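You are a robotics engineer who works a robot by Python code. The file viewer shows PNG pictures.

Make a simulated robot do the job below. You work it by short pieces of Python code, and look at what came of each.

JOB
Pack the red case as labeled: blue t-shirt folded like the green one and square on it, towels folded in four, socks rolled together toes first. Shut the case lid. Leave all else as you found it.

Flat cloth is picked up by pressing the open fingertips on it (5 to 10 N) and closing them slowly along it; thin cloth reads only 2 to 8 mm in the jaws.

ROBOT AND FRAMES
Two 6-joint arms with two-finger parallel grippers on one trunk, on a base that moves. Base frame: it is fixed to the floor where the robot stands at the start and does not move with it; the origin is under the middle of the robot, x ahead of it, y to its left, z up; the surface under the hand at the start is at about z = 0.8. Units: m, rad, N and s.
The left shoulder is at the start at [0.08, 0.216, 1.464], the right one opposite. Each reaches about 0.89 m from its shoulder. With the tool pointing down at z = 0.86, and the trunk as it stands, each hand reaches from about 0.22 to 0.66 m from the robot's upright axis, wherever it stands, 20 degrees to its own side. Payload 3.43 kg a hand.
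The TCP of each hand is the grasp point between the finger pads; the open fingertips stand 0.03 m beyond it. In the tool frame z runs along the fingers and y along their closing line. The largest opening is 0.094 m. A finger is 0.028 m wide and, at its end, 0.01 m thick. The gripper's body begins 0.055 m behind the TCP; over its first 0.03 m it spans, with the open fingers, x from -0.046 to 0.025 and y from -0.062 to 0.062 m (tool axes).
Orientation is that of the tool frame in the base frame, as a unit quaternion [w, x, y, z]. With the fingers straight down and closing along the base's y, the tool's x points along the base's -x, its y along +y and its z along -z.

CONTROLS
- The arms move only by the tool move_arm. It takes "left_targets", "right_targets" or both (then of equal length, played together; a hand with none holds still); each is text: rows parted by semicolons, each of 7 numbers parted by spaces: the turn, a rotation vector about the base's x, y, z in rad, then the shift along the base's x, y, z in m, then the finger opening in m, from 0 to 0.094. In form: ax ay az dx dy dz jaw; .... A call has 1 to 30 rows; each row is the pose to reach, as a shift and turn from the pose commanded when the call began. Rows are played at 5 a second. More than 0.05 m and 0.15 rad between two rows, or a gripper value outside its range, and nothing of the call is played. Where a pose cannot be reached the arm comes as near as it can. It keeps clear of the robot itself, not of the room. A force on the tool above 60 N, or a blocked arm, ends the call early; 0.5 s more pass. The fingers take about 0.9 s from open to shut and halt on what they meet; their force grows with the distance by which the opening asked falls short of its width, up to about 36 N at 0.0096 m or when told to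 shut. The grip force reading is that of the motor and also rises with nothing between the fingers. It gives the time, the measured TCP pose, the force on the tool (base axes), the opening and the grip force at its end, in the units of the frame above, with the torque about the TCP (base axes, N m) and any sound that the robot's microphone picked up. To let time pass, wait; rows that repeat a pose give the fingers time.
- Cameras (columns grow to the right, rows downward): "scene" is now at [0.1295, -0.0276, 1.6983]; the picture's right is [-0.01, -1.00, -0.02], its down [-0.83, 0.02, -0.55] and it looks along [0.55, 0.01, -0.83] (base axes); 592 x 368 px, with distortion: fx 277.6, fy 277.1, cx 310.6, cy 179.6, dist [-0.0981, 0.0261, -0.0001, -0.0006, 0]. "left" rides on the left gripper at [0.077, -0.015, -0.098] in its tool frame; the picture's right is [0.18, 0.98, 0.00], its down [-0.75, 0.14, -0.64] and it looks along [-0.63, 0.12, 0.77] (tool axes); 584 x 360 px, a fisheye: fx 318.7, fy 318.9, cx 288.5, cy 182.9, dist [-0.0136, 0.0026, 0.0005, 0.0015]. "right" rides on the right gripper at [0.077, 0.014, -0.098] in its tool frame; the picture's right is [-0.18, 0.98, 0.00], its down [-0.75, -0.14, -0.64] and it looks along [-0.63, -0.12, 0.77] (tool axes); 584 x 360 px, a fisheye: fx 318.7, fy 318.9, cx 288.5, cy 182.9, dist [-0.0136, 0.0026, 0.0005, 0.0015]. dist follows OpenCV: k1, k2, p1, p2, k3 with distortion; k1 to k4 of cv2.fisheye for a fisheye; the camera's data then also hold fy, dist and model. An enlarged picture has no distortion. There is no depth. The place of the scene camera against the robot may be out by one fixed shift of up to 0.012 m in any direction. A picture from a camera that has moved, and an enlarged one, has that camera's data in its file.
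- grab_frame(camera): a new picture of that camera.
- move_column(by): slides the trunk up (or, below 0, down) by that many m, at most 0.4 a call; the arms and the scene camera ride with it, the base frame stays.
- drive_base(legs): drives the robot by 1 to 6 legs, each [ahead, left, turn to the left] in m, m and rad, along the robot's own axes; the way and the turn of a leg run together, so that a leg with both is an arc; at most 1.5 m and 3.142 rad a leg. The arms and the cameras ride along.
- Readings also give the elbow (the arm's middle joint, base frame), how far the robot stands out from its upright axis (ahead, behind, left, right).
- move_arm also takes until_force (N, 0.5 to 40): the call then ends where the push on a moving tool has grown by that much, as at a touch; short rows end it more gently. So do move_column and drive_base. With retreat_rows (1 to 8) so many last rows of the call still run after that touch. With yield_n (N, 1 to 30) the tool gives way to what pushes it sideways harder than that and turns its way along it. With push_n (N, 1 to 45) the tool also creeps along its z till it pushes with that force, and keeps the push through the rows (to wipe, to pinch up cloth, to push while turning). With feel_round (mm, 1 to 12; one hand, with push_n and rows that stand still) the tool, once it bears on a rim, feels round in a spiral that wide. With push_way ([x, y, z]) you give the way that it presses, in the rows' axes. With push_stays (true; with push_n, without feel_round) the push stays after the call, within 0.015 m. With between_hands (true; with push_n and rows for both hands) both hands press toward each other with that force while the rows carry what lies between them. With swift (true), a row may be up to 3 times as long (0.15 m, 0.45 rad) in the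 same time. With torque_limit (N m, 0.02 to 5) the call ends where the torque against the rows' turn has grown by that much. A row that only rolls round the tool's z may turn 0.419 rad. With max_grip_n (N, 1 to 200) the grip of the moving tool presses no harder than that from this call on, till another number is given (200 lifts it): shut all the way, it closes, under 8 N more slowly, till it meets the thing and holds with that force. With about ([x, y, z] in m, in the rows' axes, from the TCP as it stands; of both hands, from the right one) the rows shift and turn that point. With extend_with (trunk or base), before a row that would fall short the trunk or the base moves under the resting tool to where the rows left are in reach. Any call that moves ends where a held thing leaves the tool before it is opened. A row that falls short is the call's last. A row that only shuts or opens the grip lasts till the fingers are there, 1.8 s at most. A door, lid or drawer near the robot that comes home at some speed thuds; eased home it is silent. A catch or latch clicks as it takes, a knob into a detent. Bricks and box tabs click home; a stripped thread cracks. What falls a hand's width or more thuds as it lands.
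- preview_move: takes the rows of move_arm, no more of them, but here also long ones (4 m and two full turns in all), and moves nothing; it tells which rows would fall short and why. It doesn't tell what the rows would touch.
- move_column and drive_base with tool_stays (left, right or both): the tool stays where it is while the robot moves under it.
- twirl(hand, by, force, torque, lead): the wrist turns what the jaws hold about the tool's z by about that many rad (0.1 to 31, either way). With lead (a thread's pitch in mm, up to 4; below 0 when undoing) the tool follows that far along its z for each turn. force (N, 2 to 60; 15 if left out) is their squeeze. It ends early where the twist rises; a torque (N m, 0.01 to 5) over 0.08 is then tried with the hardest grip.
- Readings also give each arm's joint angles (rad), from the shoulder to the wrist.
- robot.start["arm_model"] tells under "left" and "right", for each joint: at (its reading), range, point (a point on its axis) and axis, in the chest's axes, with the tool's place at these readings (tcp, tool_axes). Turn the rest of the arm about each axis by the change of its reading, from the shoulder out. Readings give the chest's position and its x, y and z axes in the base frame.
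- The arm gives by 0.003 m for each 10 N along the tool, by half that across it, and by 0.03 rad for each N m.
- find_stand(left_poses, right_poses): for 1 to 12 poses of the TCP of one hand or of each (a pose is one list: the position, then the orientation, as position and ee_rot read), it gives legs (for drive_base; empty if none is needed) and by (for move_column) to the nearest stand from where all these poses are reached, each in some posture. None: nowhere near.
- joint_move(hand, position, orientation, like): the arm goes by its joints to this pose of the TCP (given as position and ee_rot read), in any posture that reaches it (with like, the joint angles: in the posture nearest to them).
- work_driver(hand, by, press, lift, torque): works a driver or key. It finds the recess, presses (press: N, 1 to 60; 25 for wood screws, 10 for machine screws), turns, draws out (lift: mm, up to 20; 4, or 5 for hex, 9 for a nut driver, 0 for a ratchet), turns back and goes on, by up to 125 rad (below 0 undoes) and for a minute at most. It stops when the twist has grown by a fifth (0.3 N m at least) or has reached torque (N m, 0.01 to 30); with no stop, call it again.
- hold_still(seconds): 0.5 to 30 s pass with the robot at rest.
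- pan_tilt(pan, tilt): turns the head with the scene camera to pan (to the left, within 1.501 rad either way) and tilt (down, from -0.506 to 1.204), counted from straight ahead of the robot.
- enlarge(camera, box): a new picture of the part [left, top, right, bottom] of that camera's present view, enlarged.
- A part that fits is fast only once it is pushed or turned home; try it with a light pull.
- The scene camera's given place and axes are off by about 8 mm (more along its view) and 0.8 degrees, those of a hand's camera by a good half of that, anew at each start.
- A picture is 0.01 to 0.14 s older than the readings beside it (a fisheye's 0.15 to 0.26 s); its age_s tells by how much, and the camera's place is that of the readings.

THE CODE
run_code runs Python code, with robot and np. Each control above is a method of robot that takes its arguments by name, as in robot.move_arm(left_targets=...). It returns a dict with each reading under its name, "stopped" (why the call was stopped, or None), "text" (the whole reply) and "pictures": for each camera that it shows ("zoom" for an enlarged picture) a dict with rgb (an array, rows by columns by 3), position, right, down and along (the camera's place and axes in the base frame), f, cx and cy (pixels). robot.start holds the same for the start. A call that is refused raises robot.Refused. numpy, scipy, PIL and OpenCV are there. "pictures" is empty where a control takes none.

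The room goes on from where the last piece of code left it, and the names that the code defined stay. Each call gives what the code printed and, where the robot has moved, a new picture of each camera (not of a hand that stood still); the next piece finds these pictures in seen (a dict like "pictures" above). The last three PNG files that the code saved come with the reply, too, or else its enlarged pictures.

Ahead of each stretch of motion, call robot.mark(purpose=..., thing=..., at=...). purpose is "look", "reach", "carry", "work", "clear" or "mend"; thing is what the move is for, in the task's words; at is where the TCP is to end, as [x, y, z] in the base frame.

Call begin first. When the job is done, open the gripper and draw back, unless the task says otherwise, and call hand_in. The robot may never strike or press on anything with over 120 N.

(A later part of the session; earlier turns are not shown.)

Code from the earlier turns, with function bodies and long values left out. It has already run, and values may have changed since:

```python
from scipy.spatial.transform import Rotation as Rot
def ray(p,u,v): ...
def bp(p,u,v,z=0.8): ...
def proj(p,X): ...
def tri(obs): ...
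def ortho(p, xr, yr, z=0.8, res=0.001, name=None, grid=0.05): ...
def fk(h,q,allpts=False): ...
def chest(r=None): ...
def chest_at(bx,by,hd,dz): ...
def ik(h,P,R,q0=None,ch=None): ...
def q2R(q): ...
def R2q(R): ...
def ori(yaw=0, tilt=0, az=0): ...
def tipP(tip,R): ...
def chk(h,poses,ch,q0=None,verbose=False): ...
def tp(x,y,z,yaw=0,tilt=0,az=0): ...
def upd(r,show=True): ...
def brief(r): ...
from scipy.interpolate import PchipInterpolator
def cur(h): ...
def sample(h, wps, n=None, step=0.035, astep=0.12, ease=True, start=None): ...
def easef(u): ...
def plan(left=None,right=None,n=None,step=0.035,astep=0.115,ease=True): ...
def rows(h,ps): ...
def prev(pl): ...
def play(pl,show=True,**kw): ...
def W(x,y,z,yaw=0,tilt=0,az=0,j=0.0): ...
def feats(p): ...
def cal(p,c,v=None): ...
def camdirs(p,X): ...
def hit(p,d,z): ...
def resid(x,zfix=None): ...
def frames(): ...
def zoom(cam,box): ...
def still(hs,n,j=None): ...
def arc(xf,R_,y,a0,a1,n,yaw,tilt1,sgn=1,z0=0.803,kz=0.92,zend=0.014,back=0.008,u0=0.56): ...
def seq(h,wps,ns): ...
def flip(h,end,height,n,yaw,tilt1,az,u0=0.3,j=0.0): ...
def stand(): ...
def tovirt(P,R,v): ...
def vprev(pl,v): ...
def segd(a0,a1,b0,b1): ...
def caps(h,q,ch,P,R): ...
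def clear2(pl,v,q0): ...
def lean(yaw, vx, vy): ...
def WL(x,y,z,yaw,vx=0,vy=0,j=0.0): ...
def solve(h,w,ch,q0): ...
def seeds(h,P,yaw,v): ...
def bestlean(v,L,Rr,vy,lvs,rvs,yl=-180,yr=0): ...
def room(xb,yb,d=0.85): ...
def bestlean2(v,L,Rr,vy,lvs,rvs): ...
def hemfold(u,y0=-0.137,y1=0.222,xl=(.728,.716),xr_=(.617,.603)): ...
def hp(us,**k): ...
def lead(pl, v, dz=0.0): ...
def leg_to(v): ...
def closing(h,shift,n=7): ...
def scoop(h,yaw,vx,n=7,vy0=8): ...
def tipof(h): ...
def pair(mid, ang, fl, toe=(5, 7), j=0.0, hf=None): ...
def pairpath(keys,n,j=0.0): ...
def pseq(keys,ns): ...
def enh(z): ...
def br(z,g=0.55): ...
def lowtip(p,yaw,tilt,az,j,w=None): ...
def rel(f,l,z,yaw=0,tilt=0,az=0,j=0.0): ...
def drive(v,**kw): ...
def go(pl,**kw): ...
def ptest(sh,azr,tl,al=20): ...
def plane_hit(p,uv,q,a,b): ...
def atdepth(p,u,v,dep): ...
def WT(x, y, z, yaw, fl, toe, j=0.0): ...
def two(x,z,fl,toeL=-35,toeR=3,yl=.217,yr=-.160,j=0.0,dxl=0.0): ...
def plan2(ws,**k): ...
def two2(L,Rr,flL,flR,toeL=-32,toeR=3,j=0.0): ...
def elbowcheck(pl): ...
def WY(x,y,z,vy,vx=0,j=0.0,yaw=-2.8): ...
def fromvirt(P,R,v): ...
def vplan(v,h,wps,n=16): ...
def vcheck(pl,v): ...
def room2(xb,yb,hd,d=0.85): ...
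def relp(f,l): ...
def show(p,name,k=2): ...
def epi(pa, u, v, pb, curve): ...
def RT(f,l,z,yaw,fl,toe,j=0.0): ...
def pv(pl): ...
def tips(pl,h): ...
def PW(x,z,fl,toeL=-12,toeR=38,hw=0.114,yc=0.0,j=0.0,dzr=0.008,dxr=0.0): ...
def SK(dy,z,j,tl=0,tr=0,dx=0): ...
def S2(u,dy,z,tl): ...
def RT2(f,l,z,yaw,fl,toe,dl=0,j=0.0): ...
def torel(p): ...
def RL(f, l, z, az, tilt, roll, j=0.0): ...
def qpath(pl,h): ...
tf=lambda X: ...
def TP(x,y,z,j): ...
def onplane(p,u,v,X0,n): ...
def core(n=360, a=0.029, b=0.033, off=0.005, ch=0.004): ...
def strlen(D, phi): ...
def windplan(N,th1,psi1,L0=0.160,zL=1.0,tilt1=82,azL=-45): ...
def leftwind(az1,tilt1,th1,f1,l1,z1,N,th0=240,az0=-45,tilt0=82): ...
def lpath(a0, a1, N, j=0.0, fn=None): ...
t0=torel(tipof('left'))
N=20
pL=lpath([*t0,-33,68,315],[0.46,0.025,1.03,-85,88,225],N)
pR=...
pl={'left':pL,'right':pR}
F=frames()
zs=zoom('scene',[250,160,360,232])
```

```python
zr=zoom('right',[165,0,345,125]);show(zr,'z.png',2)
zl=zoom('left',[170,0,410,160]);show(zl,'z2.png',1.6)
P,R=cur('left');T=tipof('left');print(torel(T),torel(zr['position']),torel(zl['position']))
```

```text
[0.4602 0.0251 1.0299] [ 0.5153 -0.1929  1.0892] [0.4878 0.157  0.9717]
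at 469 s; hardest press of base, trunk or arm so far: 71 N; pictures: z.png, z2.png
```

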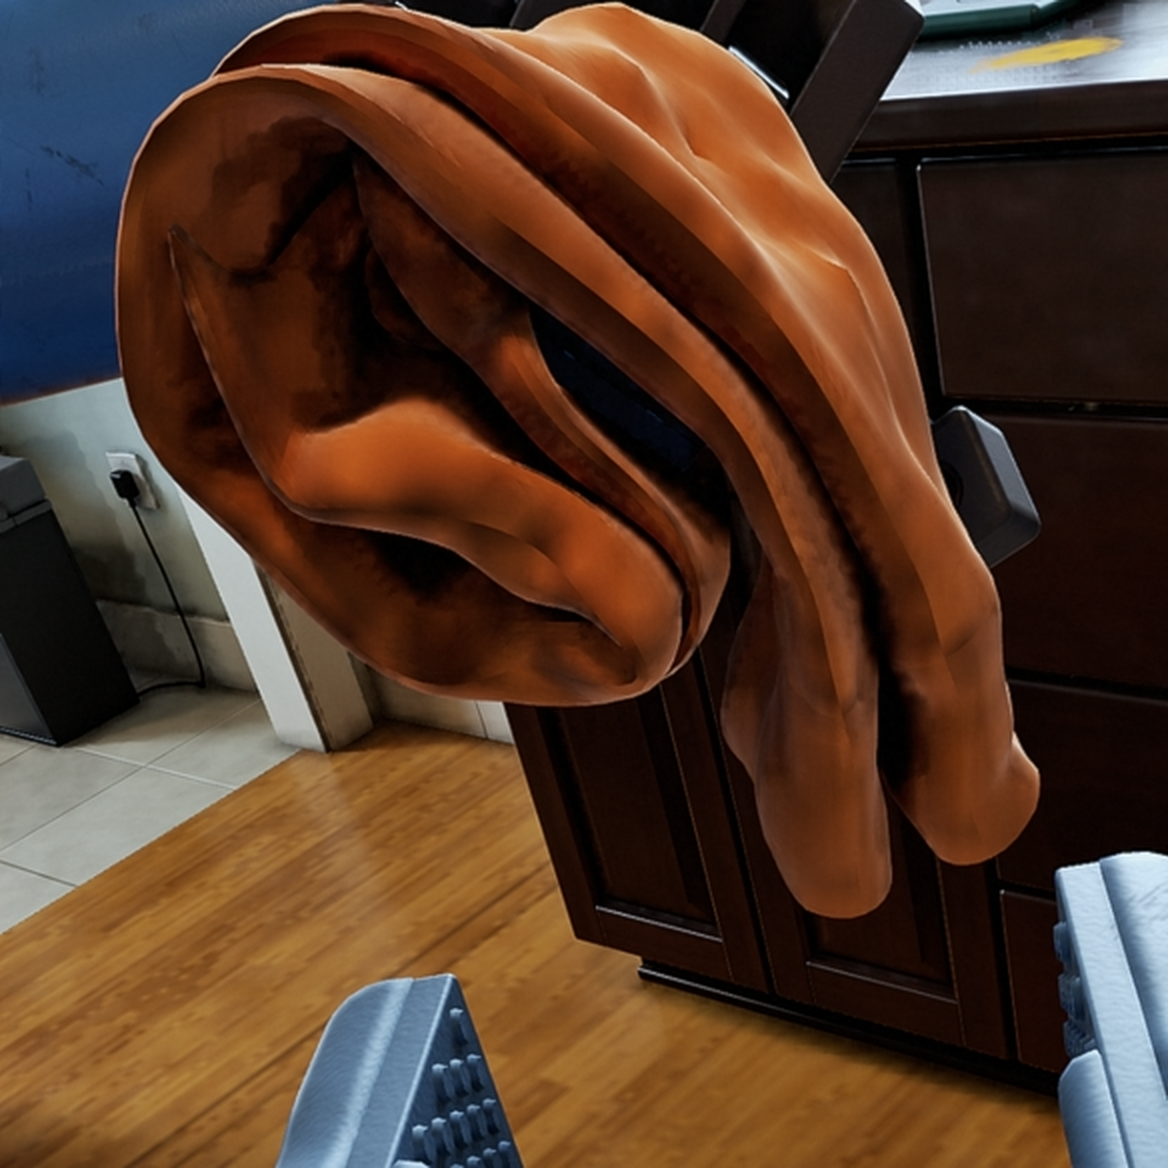

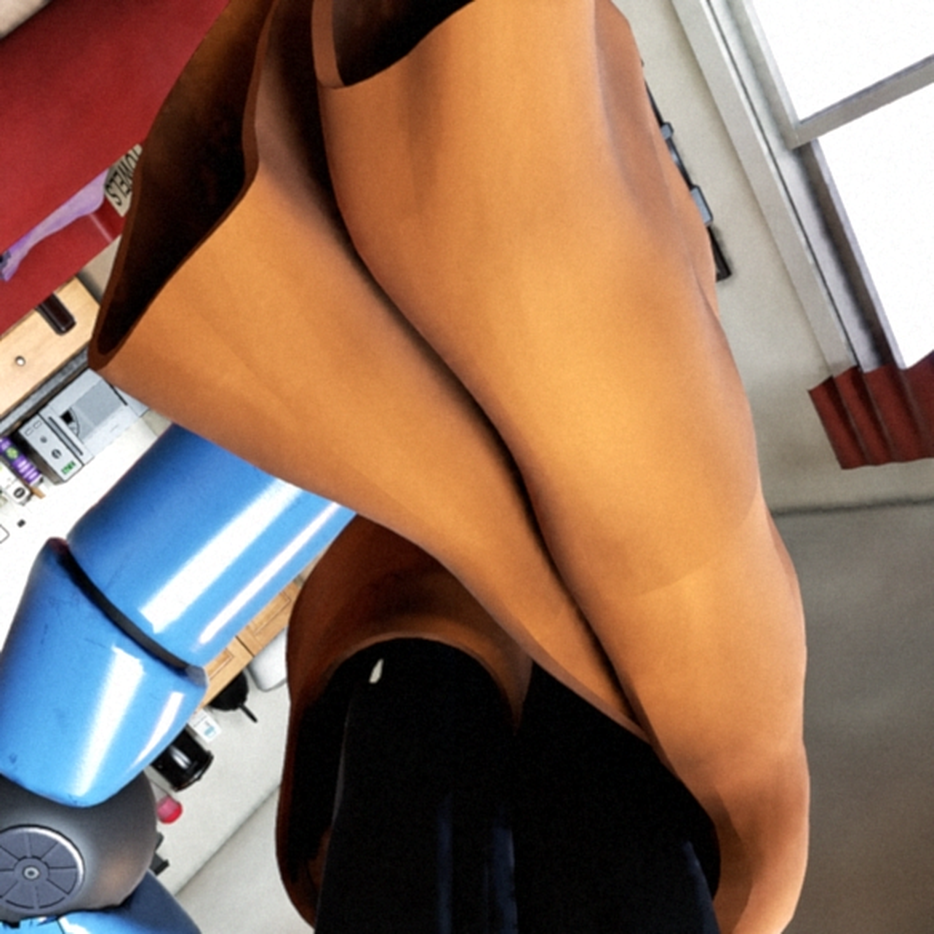

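```python
MF,ML,MZ,MAZ,MT=0.46,0.025,1.03,-85,88
Pb,Rb,_=RL(MF,ML,MZ,MAZ,MT,0);Tb=Pb+0.03*Rb[:,2]
UP,FAR,AX=Rb[:,0],-Rb[:,1],Rb[:,2]
mf=lambda X:np.round([np.dot(X-Tb,FAR),np.dot(X-Tb,UP),np.dot(X-Tb,AX)],4)
def LP(th,j=0.0,d=(0,0,0)):
    R=Rb@Rot.from_rotvec([0,0,np.radians(th)]).as_matrix();return (tipP(Tb+FAR*d[0]+UP*d[1]+AX*d[2],R),R,j)
def RP(far,up,ax,tau=180,j=0.0,sl=0):
    # right tool against the mandrel's axis; tail runs from the roll to it in direction tau (deg from up toward far)
    t=np.radians(tau);dirn=UP*np.cos(t)+FAR*np.sin(t)
    x=-dirn;z=-AX;R=np.c_[x,np.cross(z,x),z]@Rot.from_rotvec([0,np.radians(sl),0]).as_matrix()
    return (tipP(Tb+FAR*far+UP*up+AX*ax,R),R,j)
N=9
pl={'left':[LP(225-62*easef((i+1)/N)) for i in range(N)],'right':plan(right=[RP(0.027,-0.05,0.07,180,0.045)],n=N)['right']}
print(pv(pl));go(pl)
F=frames();show(F['right'],'r.png');show(F['left'],'l.png')
zs=zoom('scene',[260,180,340,240]);show(zs,'z3.png')
```

```text
([], 'every row is in reach')
t=476.4 stop=None
 l p=[0.4727 0.4604 1.0309] tip=[0.4919 0.4374 1.0299] F=[-2.3, 1.0, -1.5] w=0.0052 g=36.6 q=[ 0.11  0.02  0.    1.57  1.54 -1.59 -1.26]
 r p=[0.575  0.3783 0.9766] tip=[0.5557 0.4013 0.9775] F=[-3.7, -2.5, 2.8] w=0.0462 g=0.1 q=[ 0.14  0.31  0.    0.96  1.53 -1.8   1.28]
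  > left joints allow a turn about the tool's z of: [1.745, -4.189]
  > right joints allow a turn about the tool's z of: [1.571, -4.189]
  > hardest press of base, trunk or arm so far: 71 N
  > stops so far: 2
at 479 s; hardest press of base, trunk or arm so far: 71 N; pictures: scene, right, left, r.png, l.png, z3.png
```

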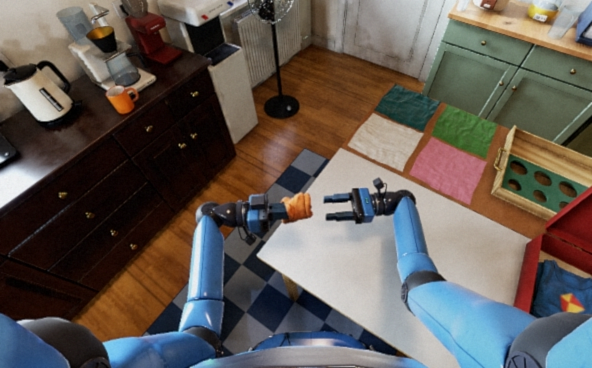

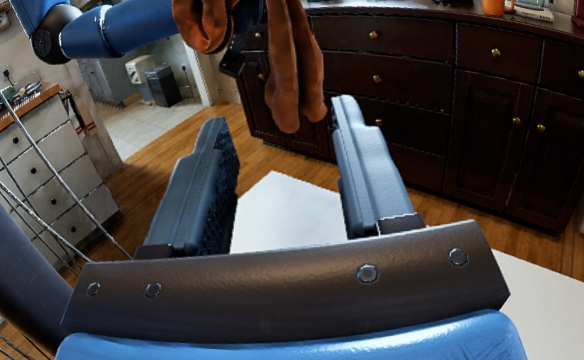

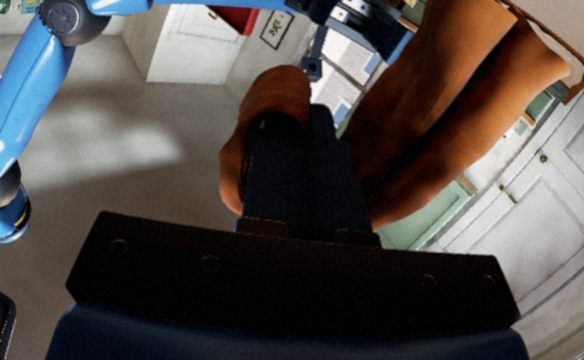

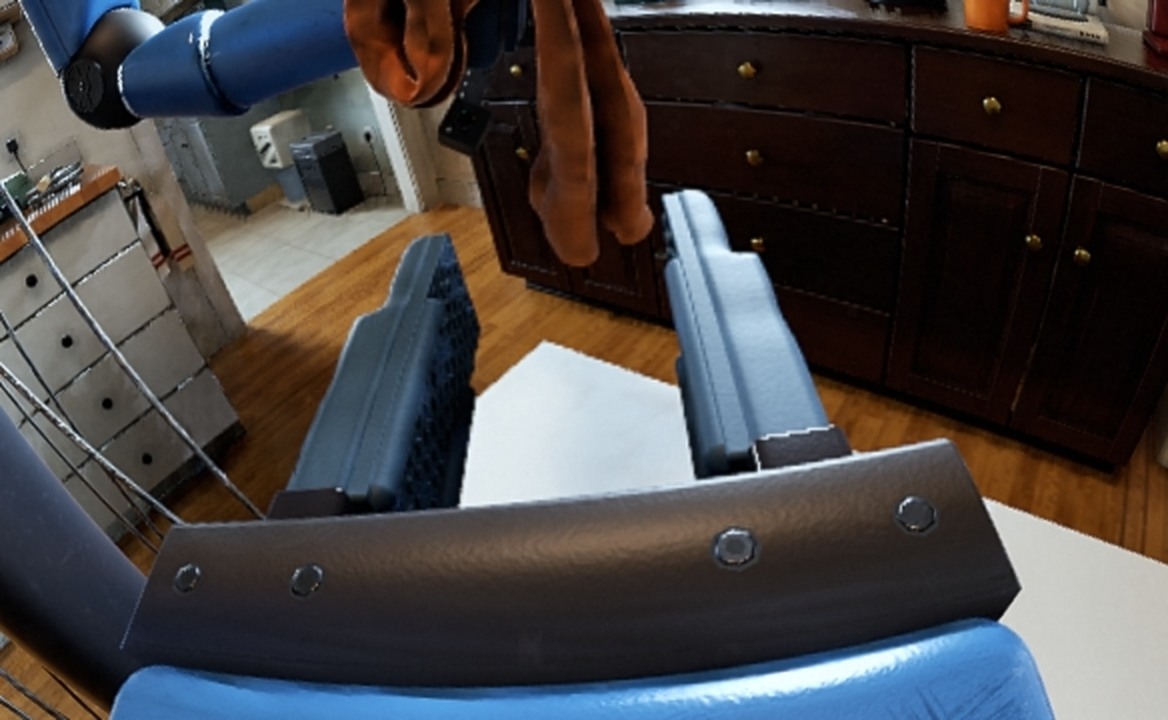

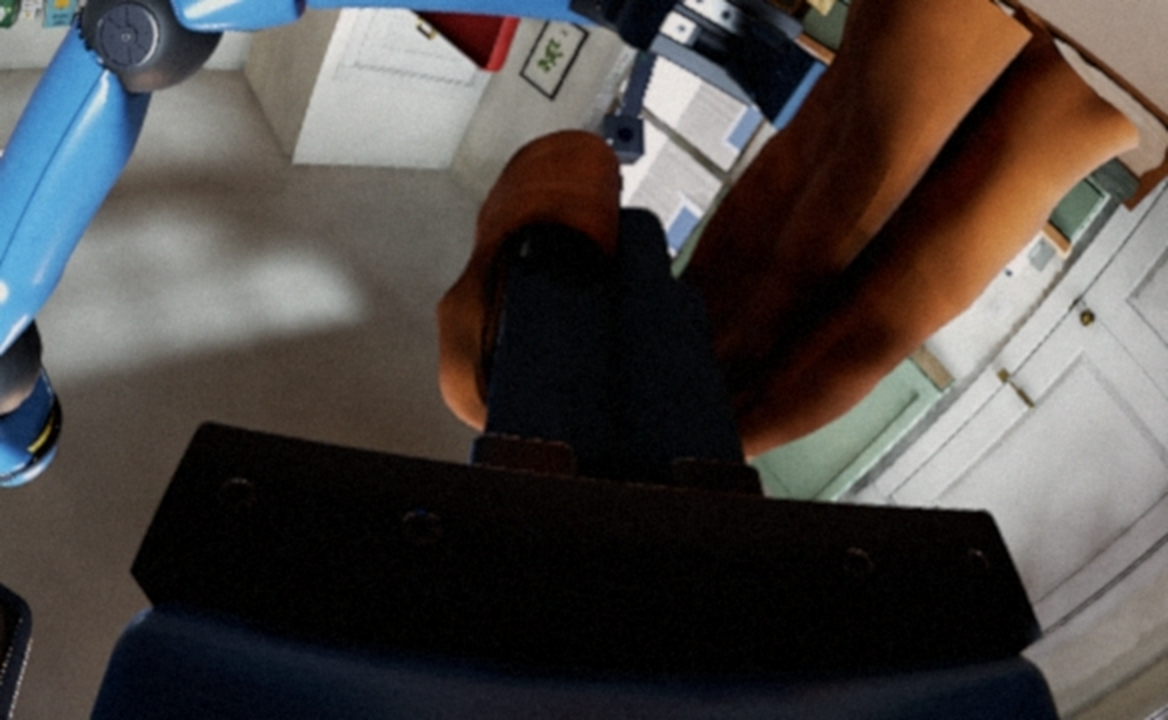

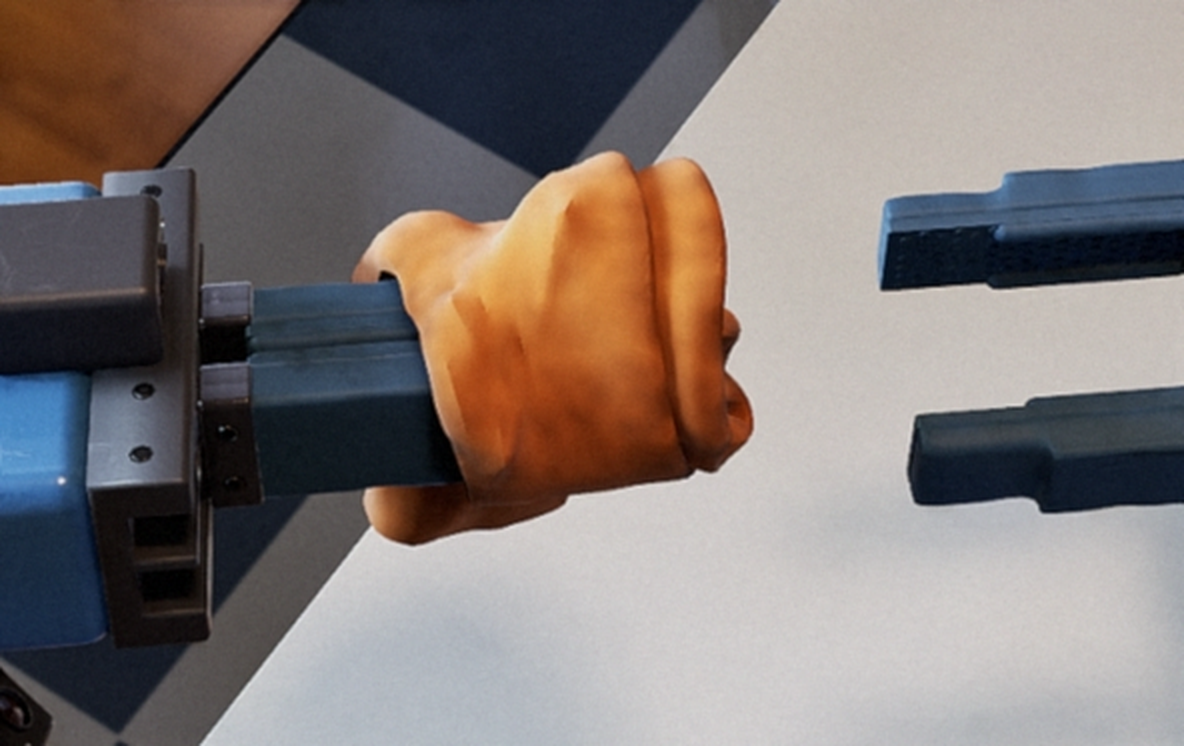

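```python
for nm,a,b in [('A instep',(515,17),(267,100)),('B instep',(568,70),(325,108))]:
    x=tri([(F['left'],*a),(F['right'],*b)]);print(nm,mf(x[0]),x[1])
x=tri([(F['left'],515,17),(zs,186,256)]);print(mf(x[0]),x[1])
for uv in [(290,131),(315,121)]:
    print(uv,[mf(onplane(F['right'],*uv,Tb+AX*a,AX)) for a in (0.01,0,-0.01,-0.02)])
for uv in [(200,55),(215,52)]: print('roll bottom',[mf(onplane(F['right'],*uv,Tb+AX*a,AX)) for a in (0.035,0.02)])
print(mf(tipof('right')))
```

```text
A instep [ 0.0058 -0.088  -0.0619] [0.006311504361965334, 0.00631150436196527]
B instep [ 0.0528 -0.0966 -0.0454] [0.004862145123646908, 0.004862145123647083]
[ 0.0138 -0.0886 -0.0537] [0.00407605317710426, 0.004076053177104464]
(290, 131) [array([ 0.0231, -0.0857,  0.01  ]), array([ 0.022 , -0.0916, -0.    ]), array([ 0.0209, -0.0976, -0.01  ]), array([ 0.0197, -0.1035, -0.02  ])]
(315, 121) [array([ 0.041 , -0.0808,  0.01  ]), array([ 0.0408, -0.0865,  0.    ]), array([ 0.0406, -0.0922, -0.01  ]), array([ 0.0405, -0.0979, -0.02  ])]
roll bottom [array([-0.0121, -0.0142,  0.035 ]), array([-0.0173, -0.0179,  0.02  ])]
roll bottom [array([-0.0036, -0.0147,  0.035 ]), array([-0.0081, -0.0184,  0.02  ])]
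[ 0.026  -0.05    0.0707]
at 479 s; hardest press of base, trunk or arm so far: 71 N; pictures: none, as the robot has not moved
```

```python
robot.mark(purpose='mend',thing='grip both cuffs from the side',at=list(np.round(Tb+FAR*0.03-UP*0.074-AX*0.015,3)))
ps=seq('right',[RP(0.03,-0.072,0.03,180,0.064),RP(0.03,-0.074,-0.02,180,0.064),RP(0.03,-0.074,-0.043,180,0.06),RP(0.028,-0.074,-0.044,180,0.03),RP(0.027,-0.074,-0.044,180,0.0),RP(0.027,-0.074,-0.044,180,0.0)],[2,2,2,1,1,3])
pl={'right':ps};print(pv(pl));go(pl)
F=frames();show(F['right'],'r.png');show(F['left'],'l.png')
zs=zoom('scene',[260,180,340,240]);show(zs,'z3.png')
```

```text
([], 'every row is in reach')
t=482.5 stop=None
 l p=[0.4721 0.4601 1.0308] tip=[0.4913 0.4371 1.0299] F=[-1.3, 2.3, -1.2] w=0.0052 g=36.0 q=[ 0.11  0.02  0.    1.57  1.54 -1.59 -1.26]
 r p=[0.5018 0.468  0.9563] tip=[0.4827 0.4911 0.9574] F=[-3.1, -3.4, 2.5] w=0.0070 g=36.0 q=[-0.13  0.31  0.    0.89  1.62 -1.55  1.2 ]
  > right joints allow a turn about the tool's z of: [1.745, -4.189]
  > hardest press of base, trunk or arm so far: 71 N
  > stops so far: 2
at 483 s; hardest press of base, trunk or arm so far: 71 N; pictures: scene, right, r.png, l.png, z3.png
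```

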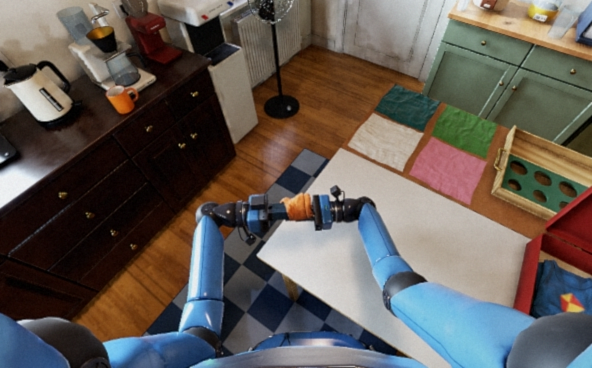

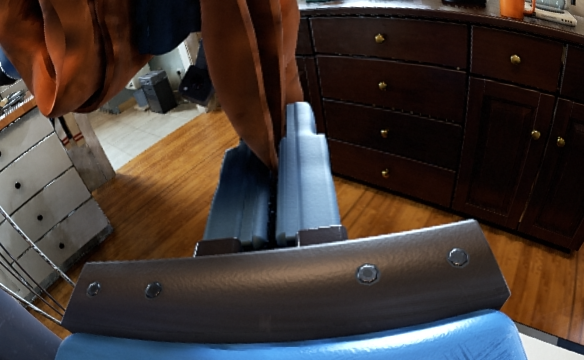

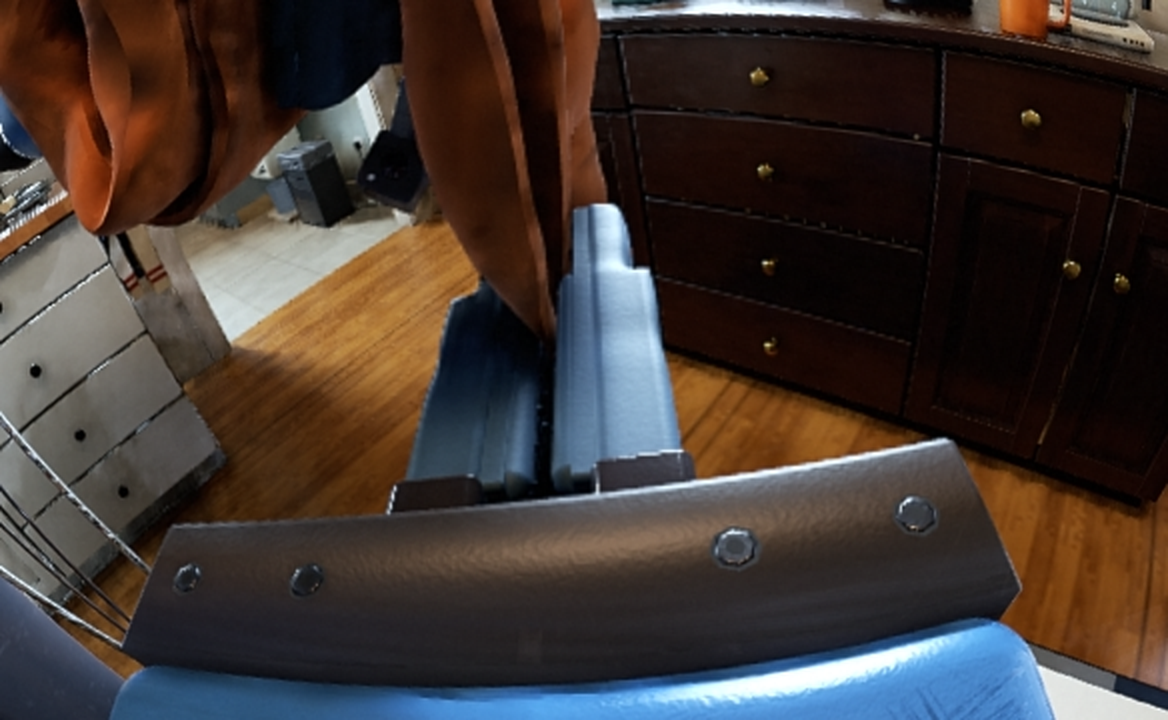

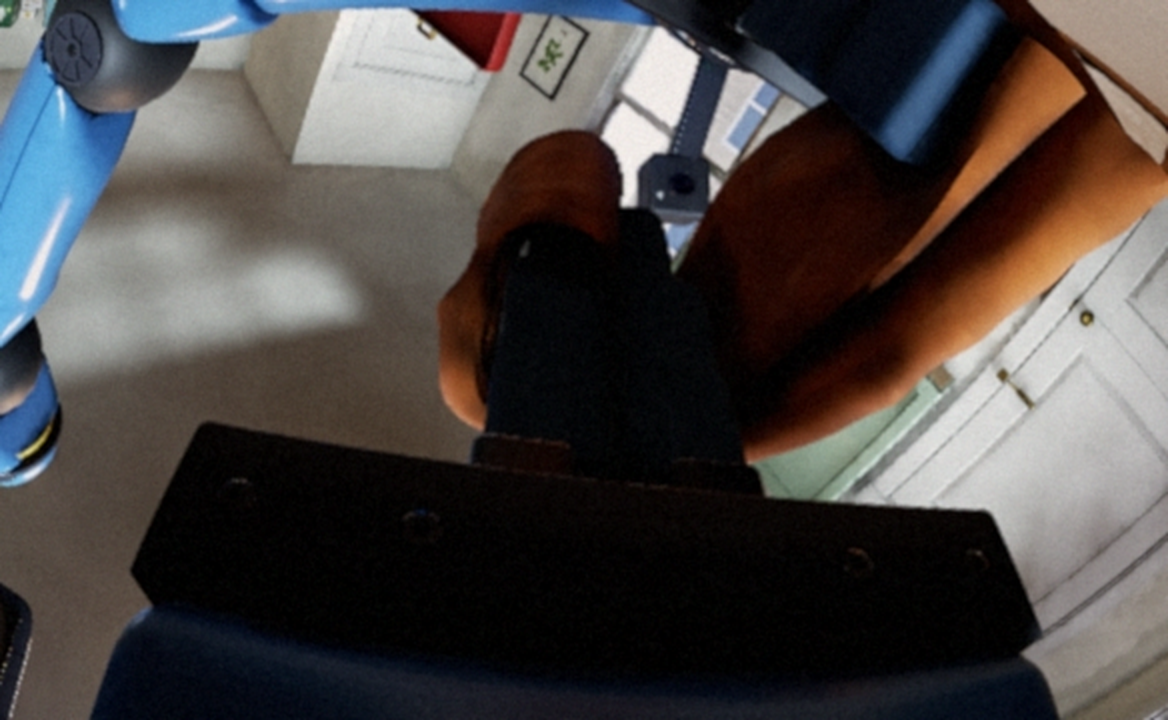

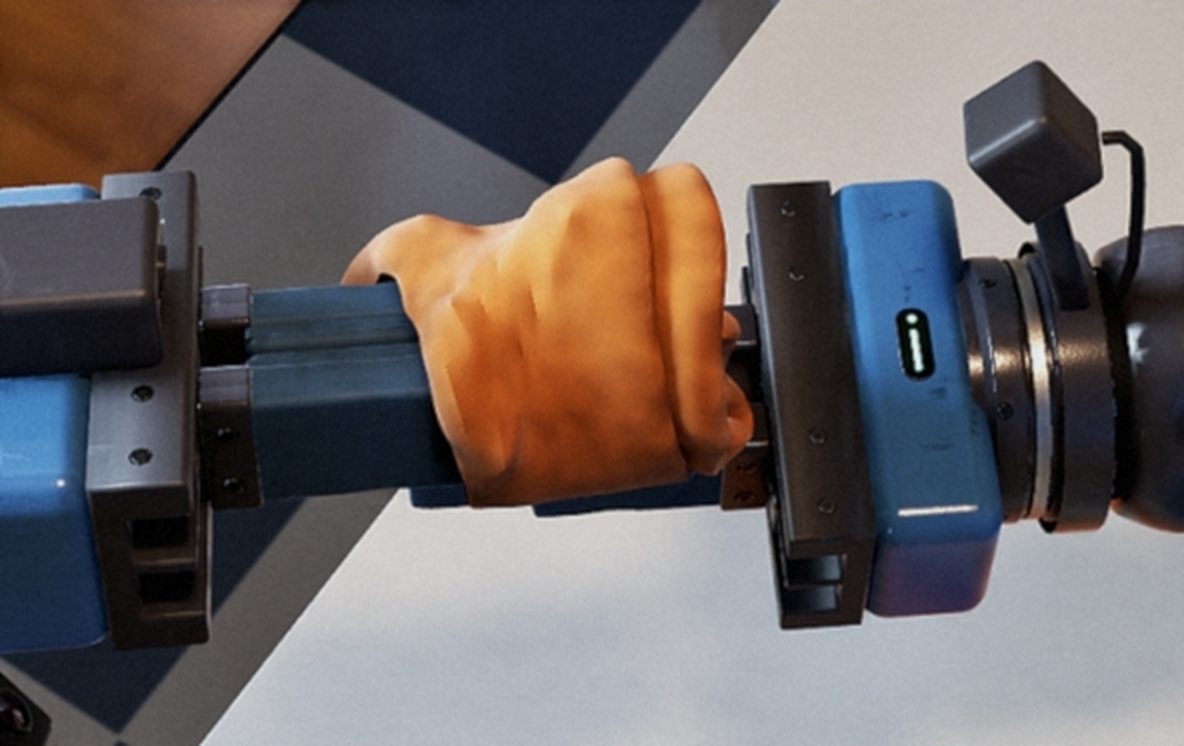

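```python
def mkcore(a,b,off,ch=0.003):
    cp,cn=core(360,a,b,off,ch);cl=np.r_[0,np.cumsum(np.linalg.norm(np.diff(cp,axis=0),axis=1))]+off
    return cp,cn,cl
OLD=mkcore(0.030,0.036,0.004)
def grip(th,tau,L,C,t=0.005):
    cp,cn,cl=C;i=th+tau-90;tr=np.radians(tau);d=np.array([np.sin(tr),np.cos(tr)])
    if i<0: pt=cp[0]*np.array([1,0]);used=cl[0]*(i+90)/90;pt=pt-np.array([cl[0]*(-i/90),0])
    else:
        k=i%360 if i>=360 else i
        pt=np.array([np.interp(k,np.arange(361),cp[:,m]) for m in (0,1)]);used=np.interp(k,np.arange(361),cl)
        if i>=360:
            pt=pt+t*np.array([np.cos(np.radians(k)),-np.sin(np.radians(k))]);used+=cl[-1]-cl[0]+t*np.radians(k)
    c,s=np.cos(np.radians(th)),np.sin(np.radians(th))
    fu=np.array([-pt[0]*s-pt[1]*c,pt[0]*c-pt[1]*s])
    return fu+d*(L-used+0.014),L-used
for L in (0.16,0.17,0.18): print(L,grip(163,180,L,OLD),grip(0,0,L,OLD))
from scipy.ndimage import gaussian_filter1d
def path2(keys,N,C,jL=0.0,jR=0.0):
    # keys: th,tau,L,ax of right tip (from left tip),shift far,shift up
    K=np.array(keys,float);f=PchipInterpolator(np.linspace(0,1,len(K)),K);V=f([easef((i+1)/N) for i in range(N)])
    G=np.array([grip(v[0],v[1],v[2],C)[0] for v in V]);G2=gaussian_filter1d(G,1.0,axis=0,mode='nearest');G2[[0,-1]]=G[[0,-1]]
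    return {'left':[LP(v[0],jL,(v[4],v[5],0)) for v in V],'right':[RP(g[0]+v[4],g[1]+v[5],v[3],v[1],jR) for v,g in zip(V,G2)]}
up=path2([(163,180,0.168,-0.044,0,0),(135,120,0.167,-0.046,-0.025,-0.01),(80,60,0.167,-0.05,-0.02,-0.03),(0,4,0.168,-0.052,0,-0.05)],27,OLD)
print(pv(up));print(qpath(up,'left')[::5],qpath(up,'right')[::3]);print([mf(a) for a in tips(up,'right')[::3]])
print(max(Rot.from_matrix(a[1]@b[1].T).magnitude() for h in up for a,b in zip(up[h],up[h][1:])))
```

```text
0.16 (array([ 0.0249, -0.063 ]), np.float64(0.056090634317829374)) (array([0.   , 0.189]), np.float64(0.16))
0.17 (array([ 0.0249, -0.073 ]), np.float64(0.06609063431782938)) (array([0.   , 0.199]), np.float64(0.17))
0.18 (array([ 0.0249, -0.083 ]), np.float64(0.07609063431782936)) (array([0.   , 0.209]), np.float64(0.18))
([], 'every row is in reach')
[[ 0.11  0.02  0.    1.58  1.52 -1.59 -1.22  0.  ]
 [ 0.11 -0.02  0.    1.62  1.52 -1.59 -1.04  0.  ]
 [ 0.11 -0.04  0.    1.61  1.52 -1.59 -0.67  0.  ]
 [ 0.11 -0.03  0.    1.55  1.52 -1.59 -0.04  0.  ]
 [ 0.12  0.    0.    1.48  1.52 -1.59  0.7   0.  ]
 [ 0.12  0.04  0.    1.4   1.52 -1.59  1.35  0.  ]] [[-0.12  0.31  0.    0.89  1.63 -1.56  1.15  0.  ]
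 [-0.12  0.36  0.    0.82  1.63 -1.56  0.86  0.  ]
 [-0.12  0.41  0.    0.76  1.63 -1.56  0.51  0.  ]
 [-0.12  0.47  0.    0.74  1.63 -1.56  0.15  0.  ]
 [-0.12  0.5   0.    0.83  1.63 -1.55 -0.16  0.  ]
 [-0.12  0.46  0.    1.06  1.62 -1.54 -0.41  0.  ]
 [-0.11  0.39  0.    1.32  1.62 -1.54 -0.61  0.  ]
 [-0.11  0.31  0.    1.54  1.61 -1.53 -0.82  0.  ]
 [-0.12  0.24  0.    1.69  1.61 -1.53 -1.01  0.  ]]
[array([ 0.0276, -0.0715, -0.0441]), array([ 0.0396, -0.0708, -0.0444]), array([ 0.0556, -0.0641, -0.0451]), array([ 0.0795, -0.0409, -0.0461]), array([ 0.1032, -0.0003, -0.0477]), array([ 0.1065,  0.0491, -0.0495]), array([ 0.0886,  0.0983, -0.0506]), array([ 0.0592,  0.1309, -0.0514]), array([ 0.029 ,  0.1448, -0.0518])]
0.15982569592098303
at 483 s; hardest press of base, trunk or arm so far: 71 N; pictures: scene
```

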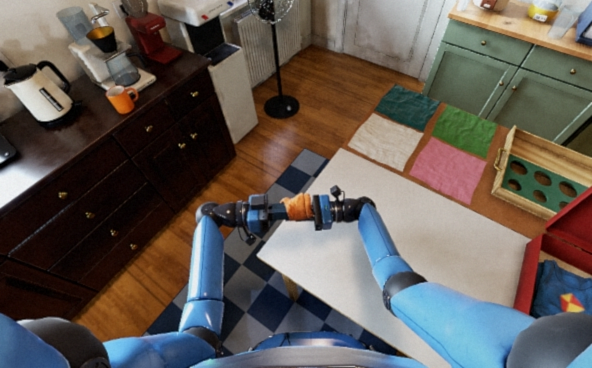

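```python
robot.mark(purpose='mend',thing='unwind the loose sock roll',at=list(np.round(Tb+UP*0.15-AX*0.02,3)))
up=path2([(163,180,0.169,-0.044,0,0),(135,120,0.167,-0.046,-0.025,-0.01),(80,60,0.167,-0.05,-0.02,-0.03),(0,3,0.168,-0.052,0,-0.05)],30,OLD)
go(up)
F=frames();show(F['right'],'r.png');show(F['left'],'l.png')
zs=zoom('scene',[250,140,360,240]);show(zs,'z3.png')
```

```text
t=489.3 stop=None
 l p=[0.4713 0.4618 0.9809] tip=[0.4904 0.4387 0.98  ] F=[-2.9, 1.6, -0.1] w=0.0048 g=36.4 q=[ 0.12  0.05  0.    1.37  1.54 -1.6   1.42]
 r p=[0.4891 0.4567 1.1769] tip=[0.4699 0.4797 1.1781] F=[-3.3, -2.5, 2.2] w=0.0070 g=36.3 q=[-0.13  0.19  0.    1.77  1.59 -1.52 -1.12]
  > left joints allow a turn about the tool's z of: [4.363, -1.571]
  > right joints allow a turn about the tool's z of: [4.014, -1.745]
  > hardest press of base, trunk or arm so far: 71 N
  > stops so far: 2
at 492 s; hardest press of base, trunk or arm so far: 71 N; pictures: scene, right, left, r.png, l.png, z3.png
```

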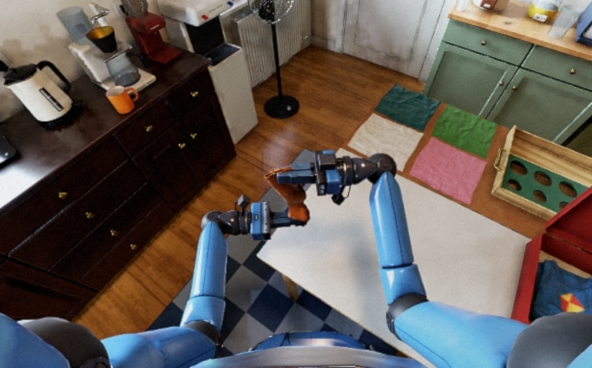

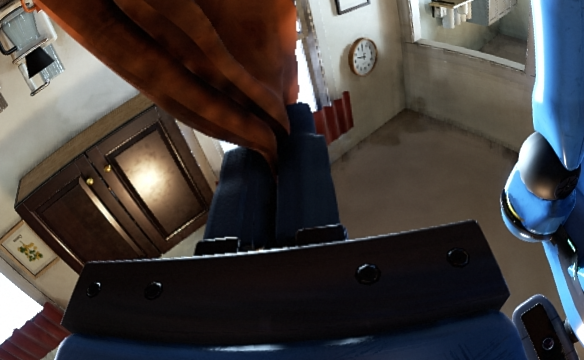

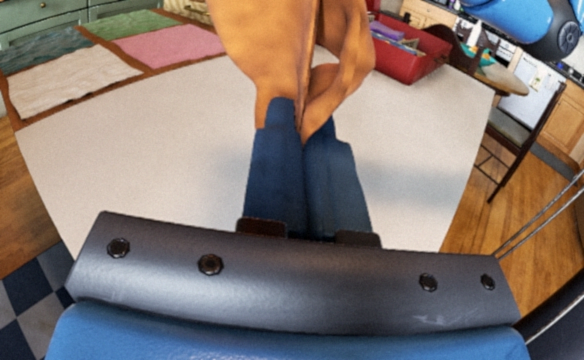

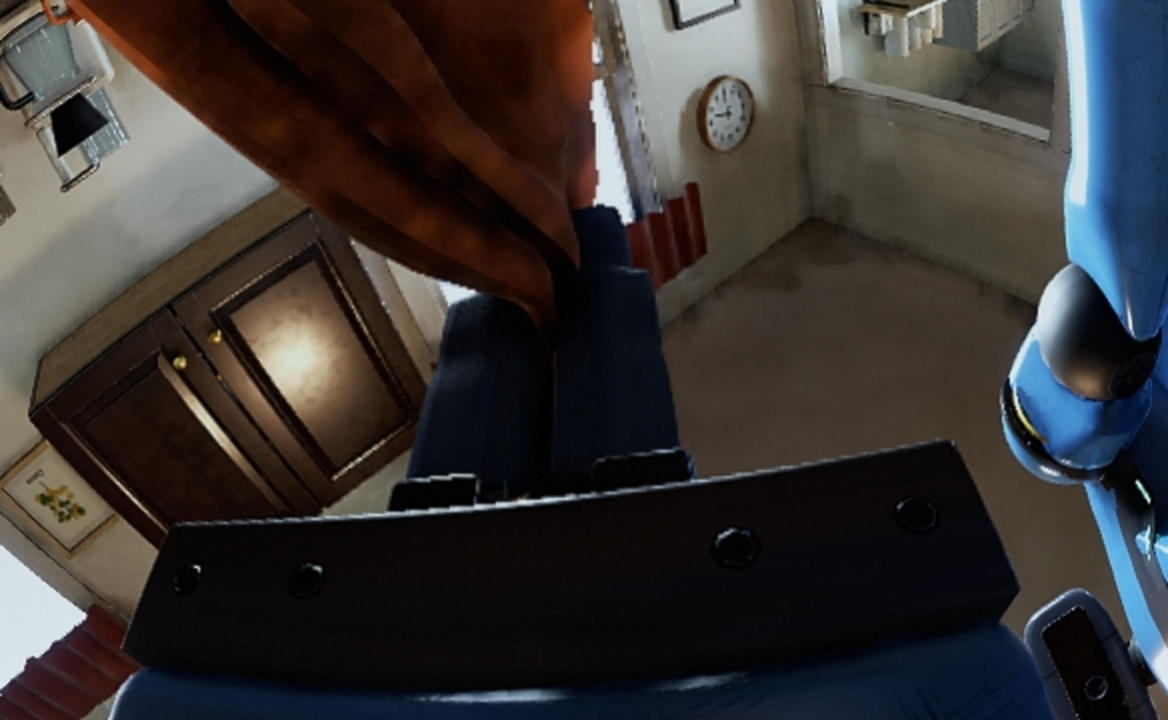

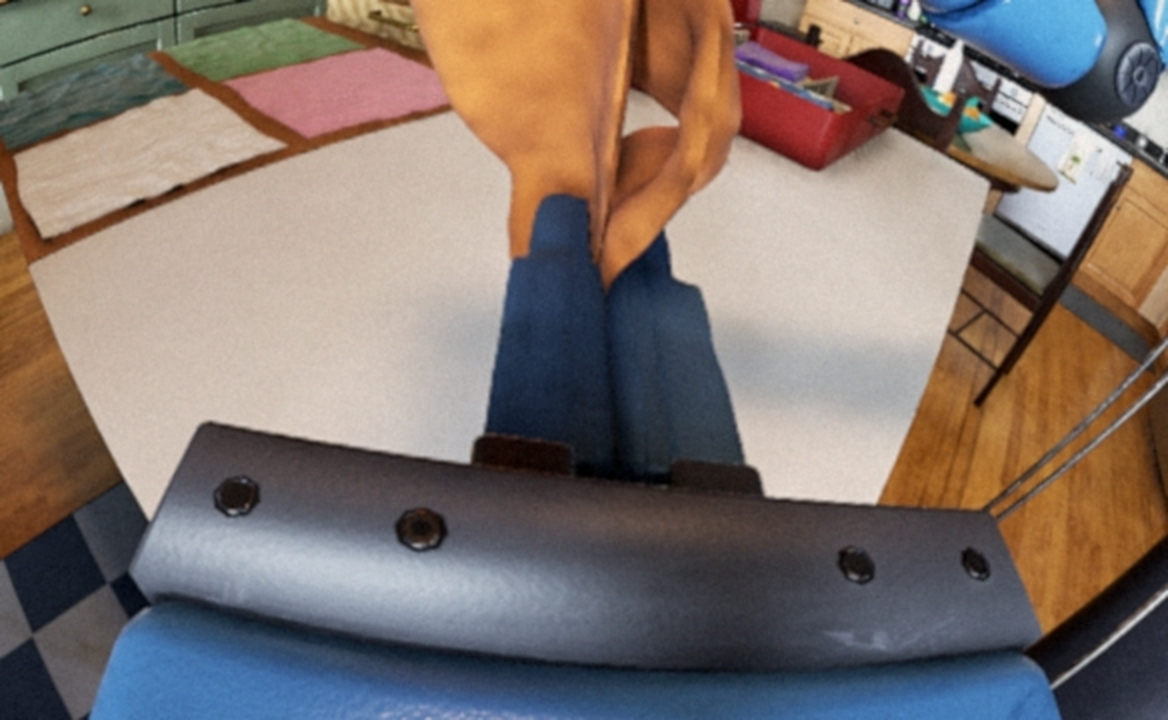

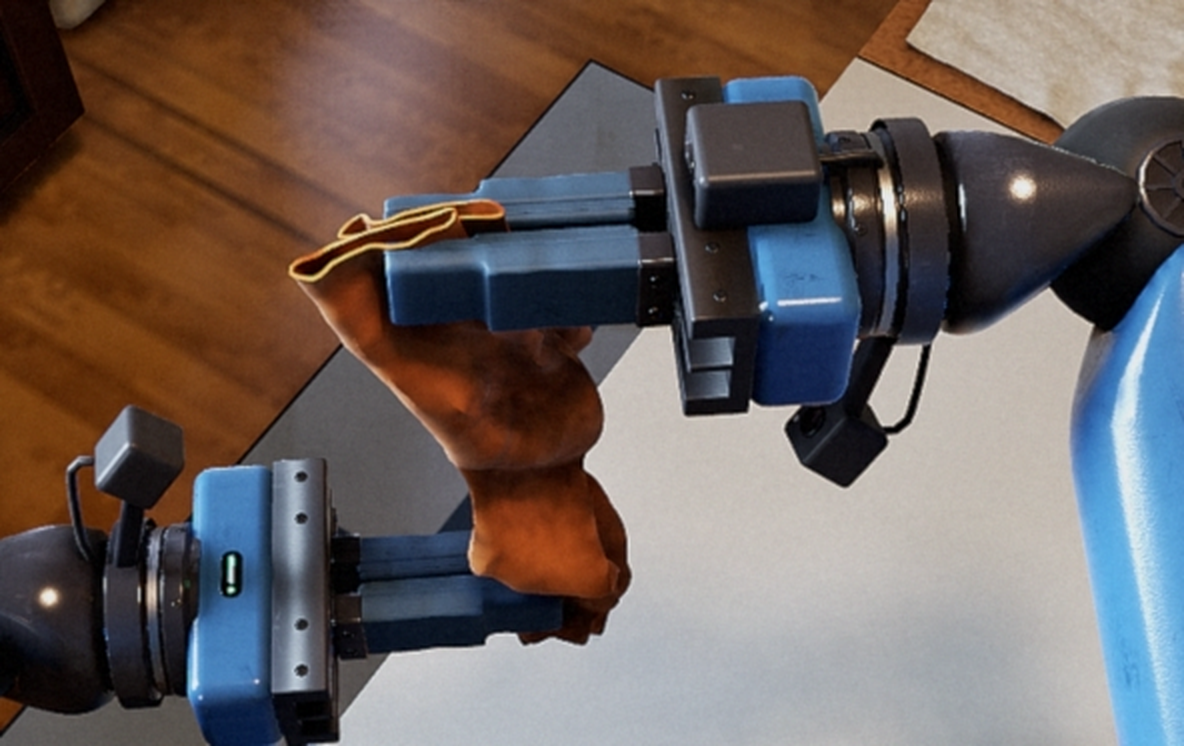

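```python
robot.mark(purpose='mend',thing='regrip the toes at their very ends',at=list(np.round(Tb-UP*0.065-AX*0.08,3)))
ps=[LP(0,0.018,(0,-0.05,0)),LP(0,0.032,(0,-0.05,-0.002)),LP(0,0.042,(0,-0.052,-0.015)),LP(0,0.045,(0,-0.056,-0.038)),LP(0,0.045,(0,-0.06,-0.058)),LP(0,0.045,(0,-0.062,-0.065))]
go({'left':ps})
F=frames();show(F['left'],'l.png')
zs=zoom('scene',[270,185,330,240]);show(zs,'z3.png')
zl=zoom('left',[210,10,390,190]);show(zl,'z2.png',1.6)
```

```text
t=493.1 stop=None
 l p=[0.4297 0.5125 0.9722] tip=[0.4488 0.4894 0.9711] F=[-1.9, 2.1, -1.6] w=0.0448 g=0.1 q=[ 0.3   0.08  0.    1.31  1.5  -1.77  1.38]
 r p=[0.4891 0.4572 1.1768] tip=[0.4699 0.4802 1.1779] F=[-3.4, -2.6, 2.4] w=0.0070 g=36.2 q=[-0.13  0.19  0.    1.77  1.59 -1.52 -1.12]
  > left joints allow a turn about the tool's z of: [4.363, -1.571]
  > hardest press of base, trunk or arm so far: 71 N
  > stops so far: 2
at 494 s; hardest press of base, trunk or arm so far: 71 N; pictures: scene, left, l.png, z3.png, z2.png
```

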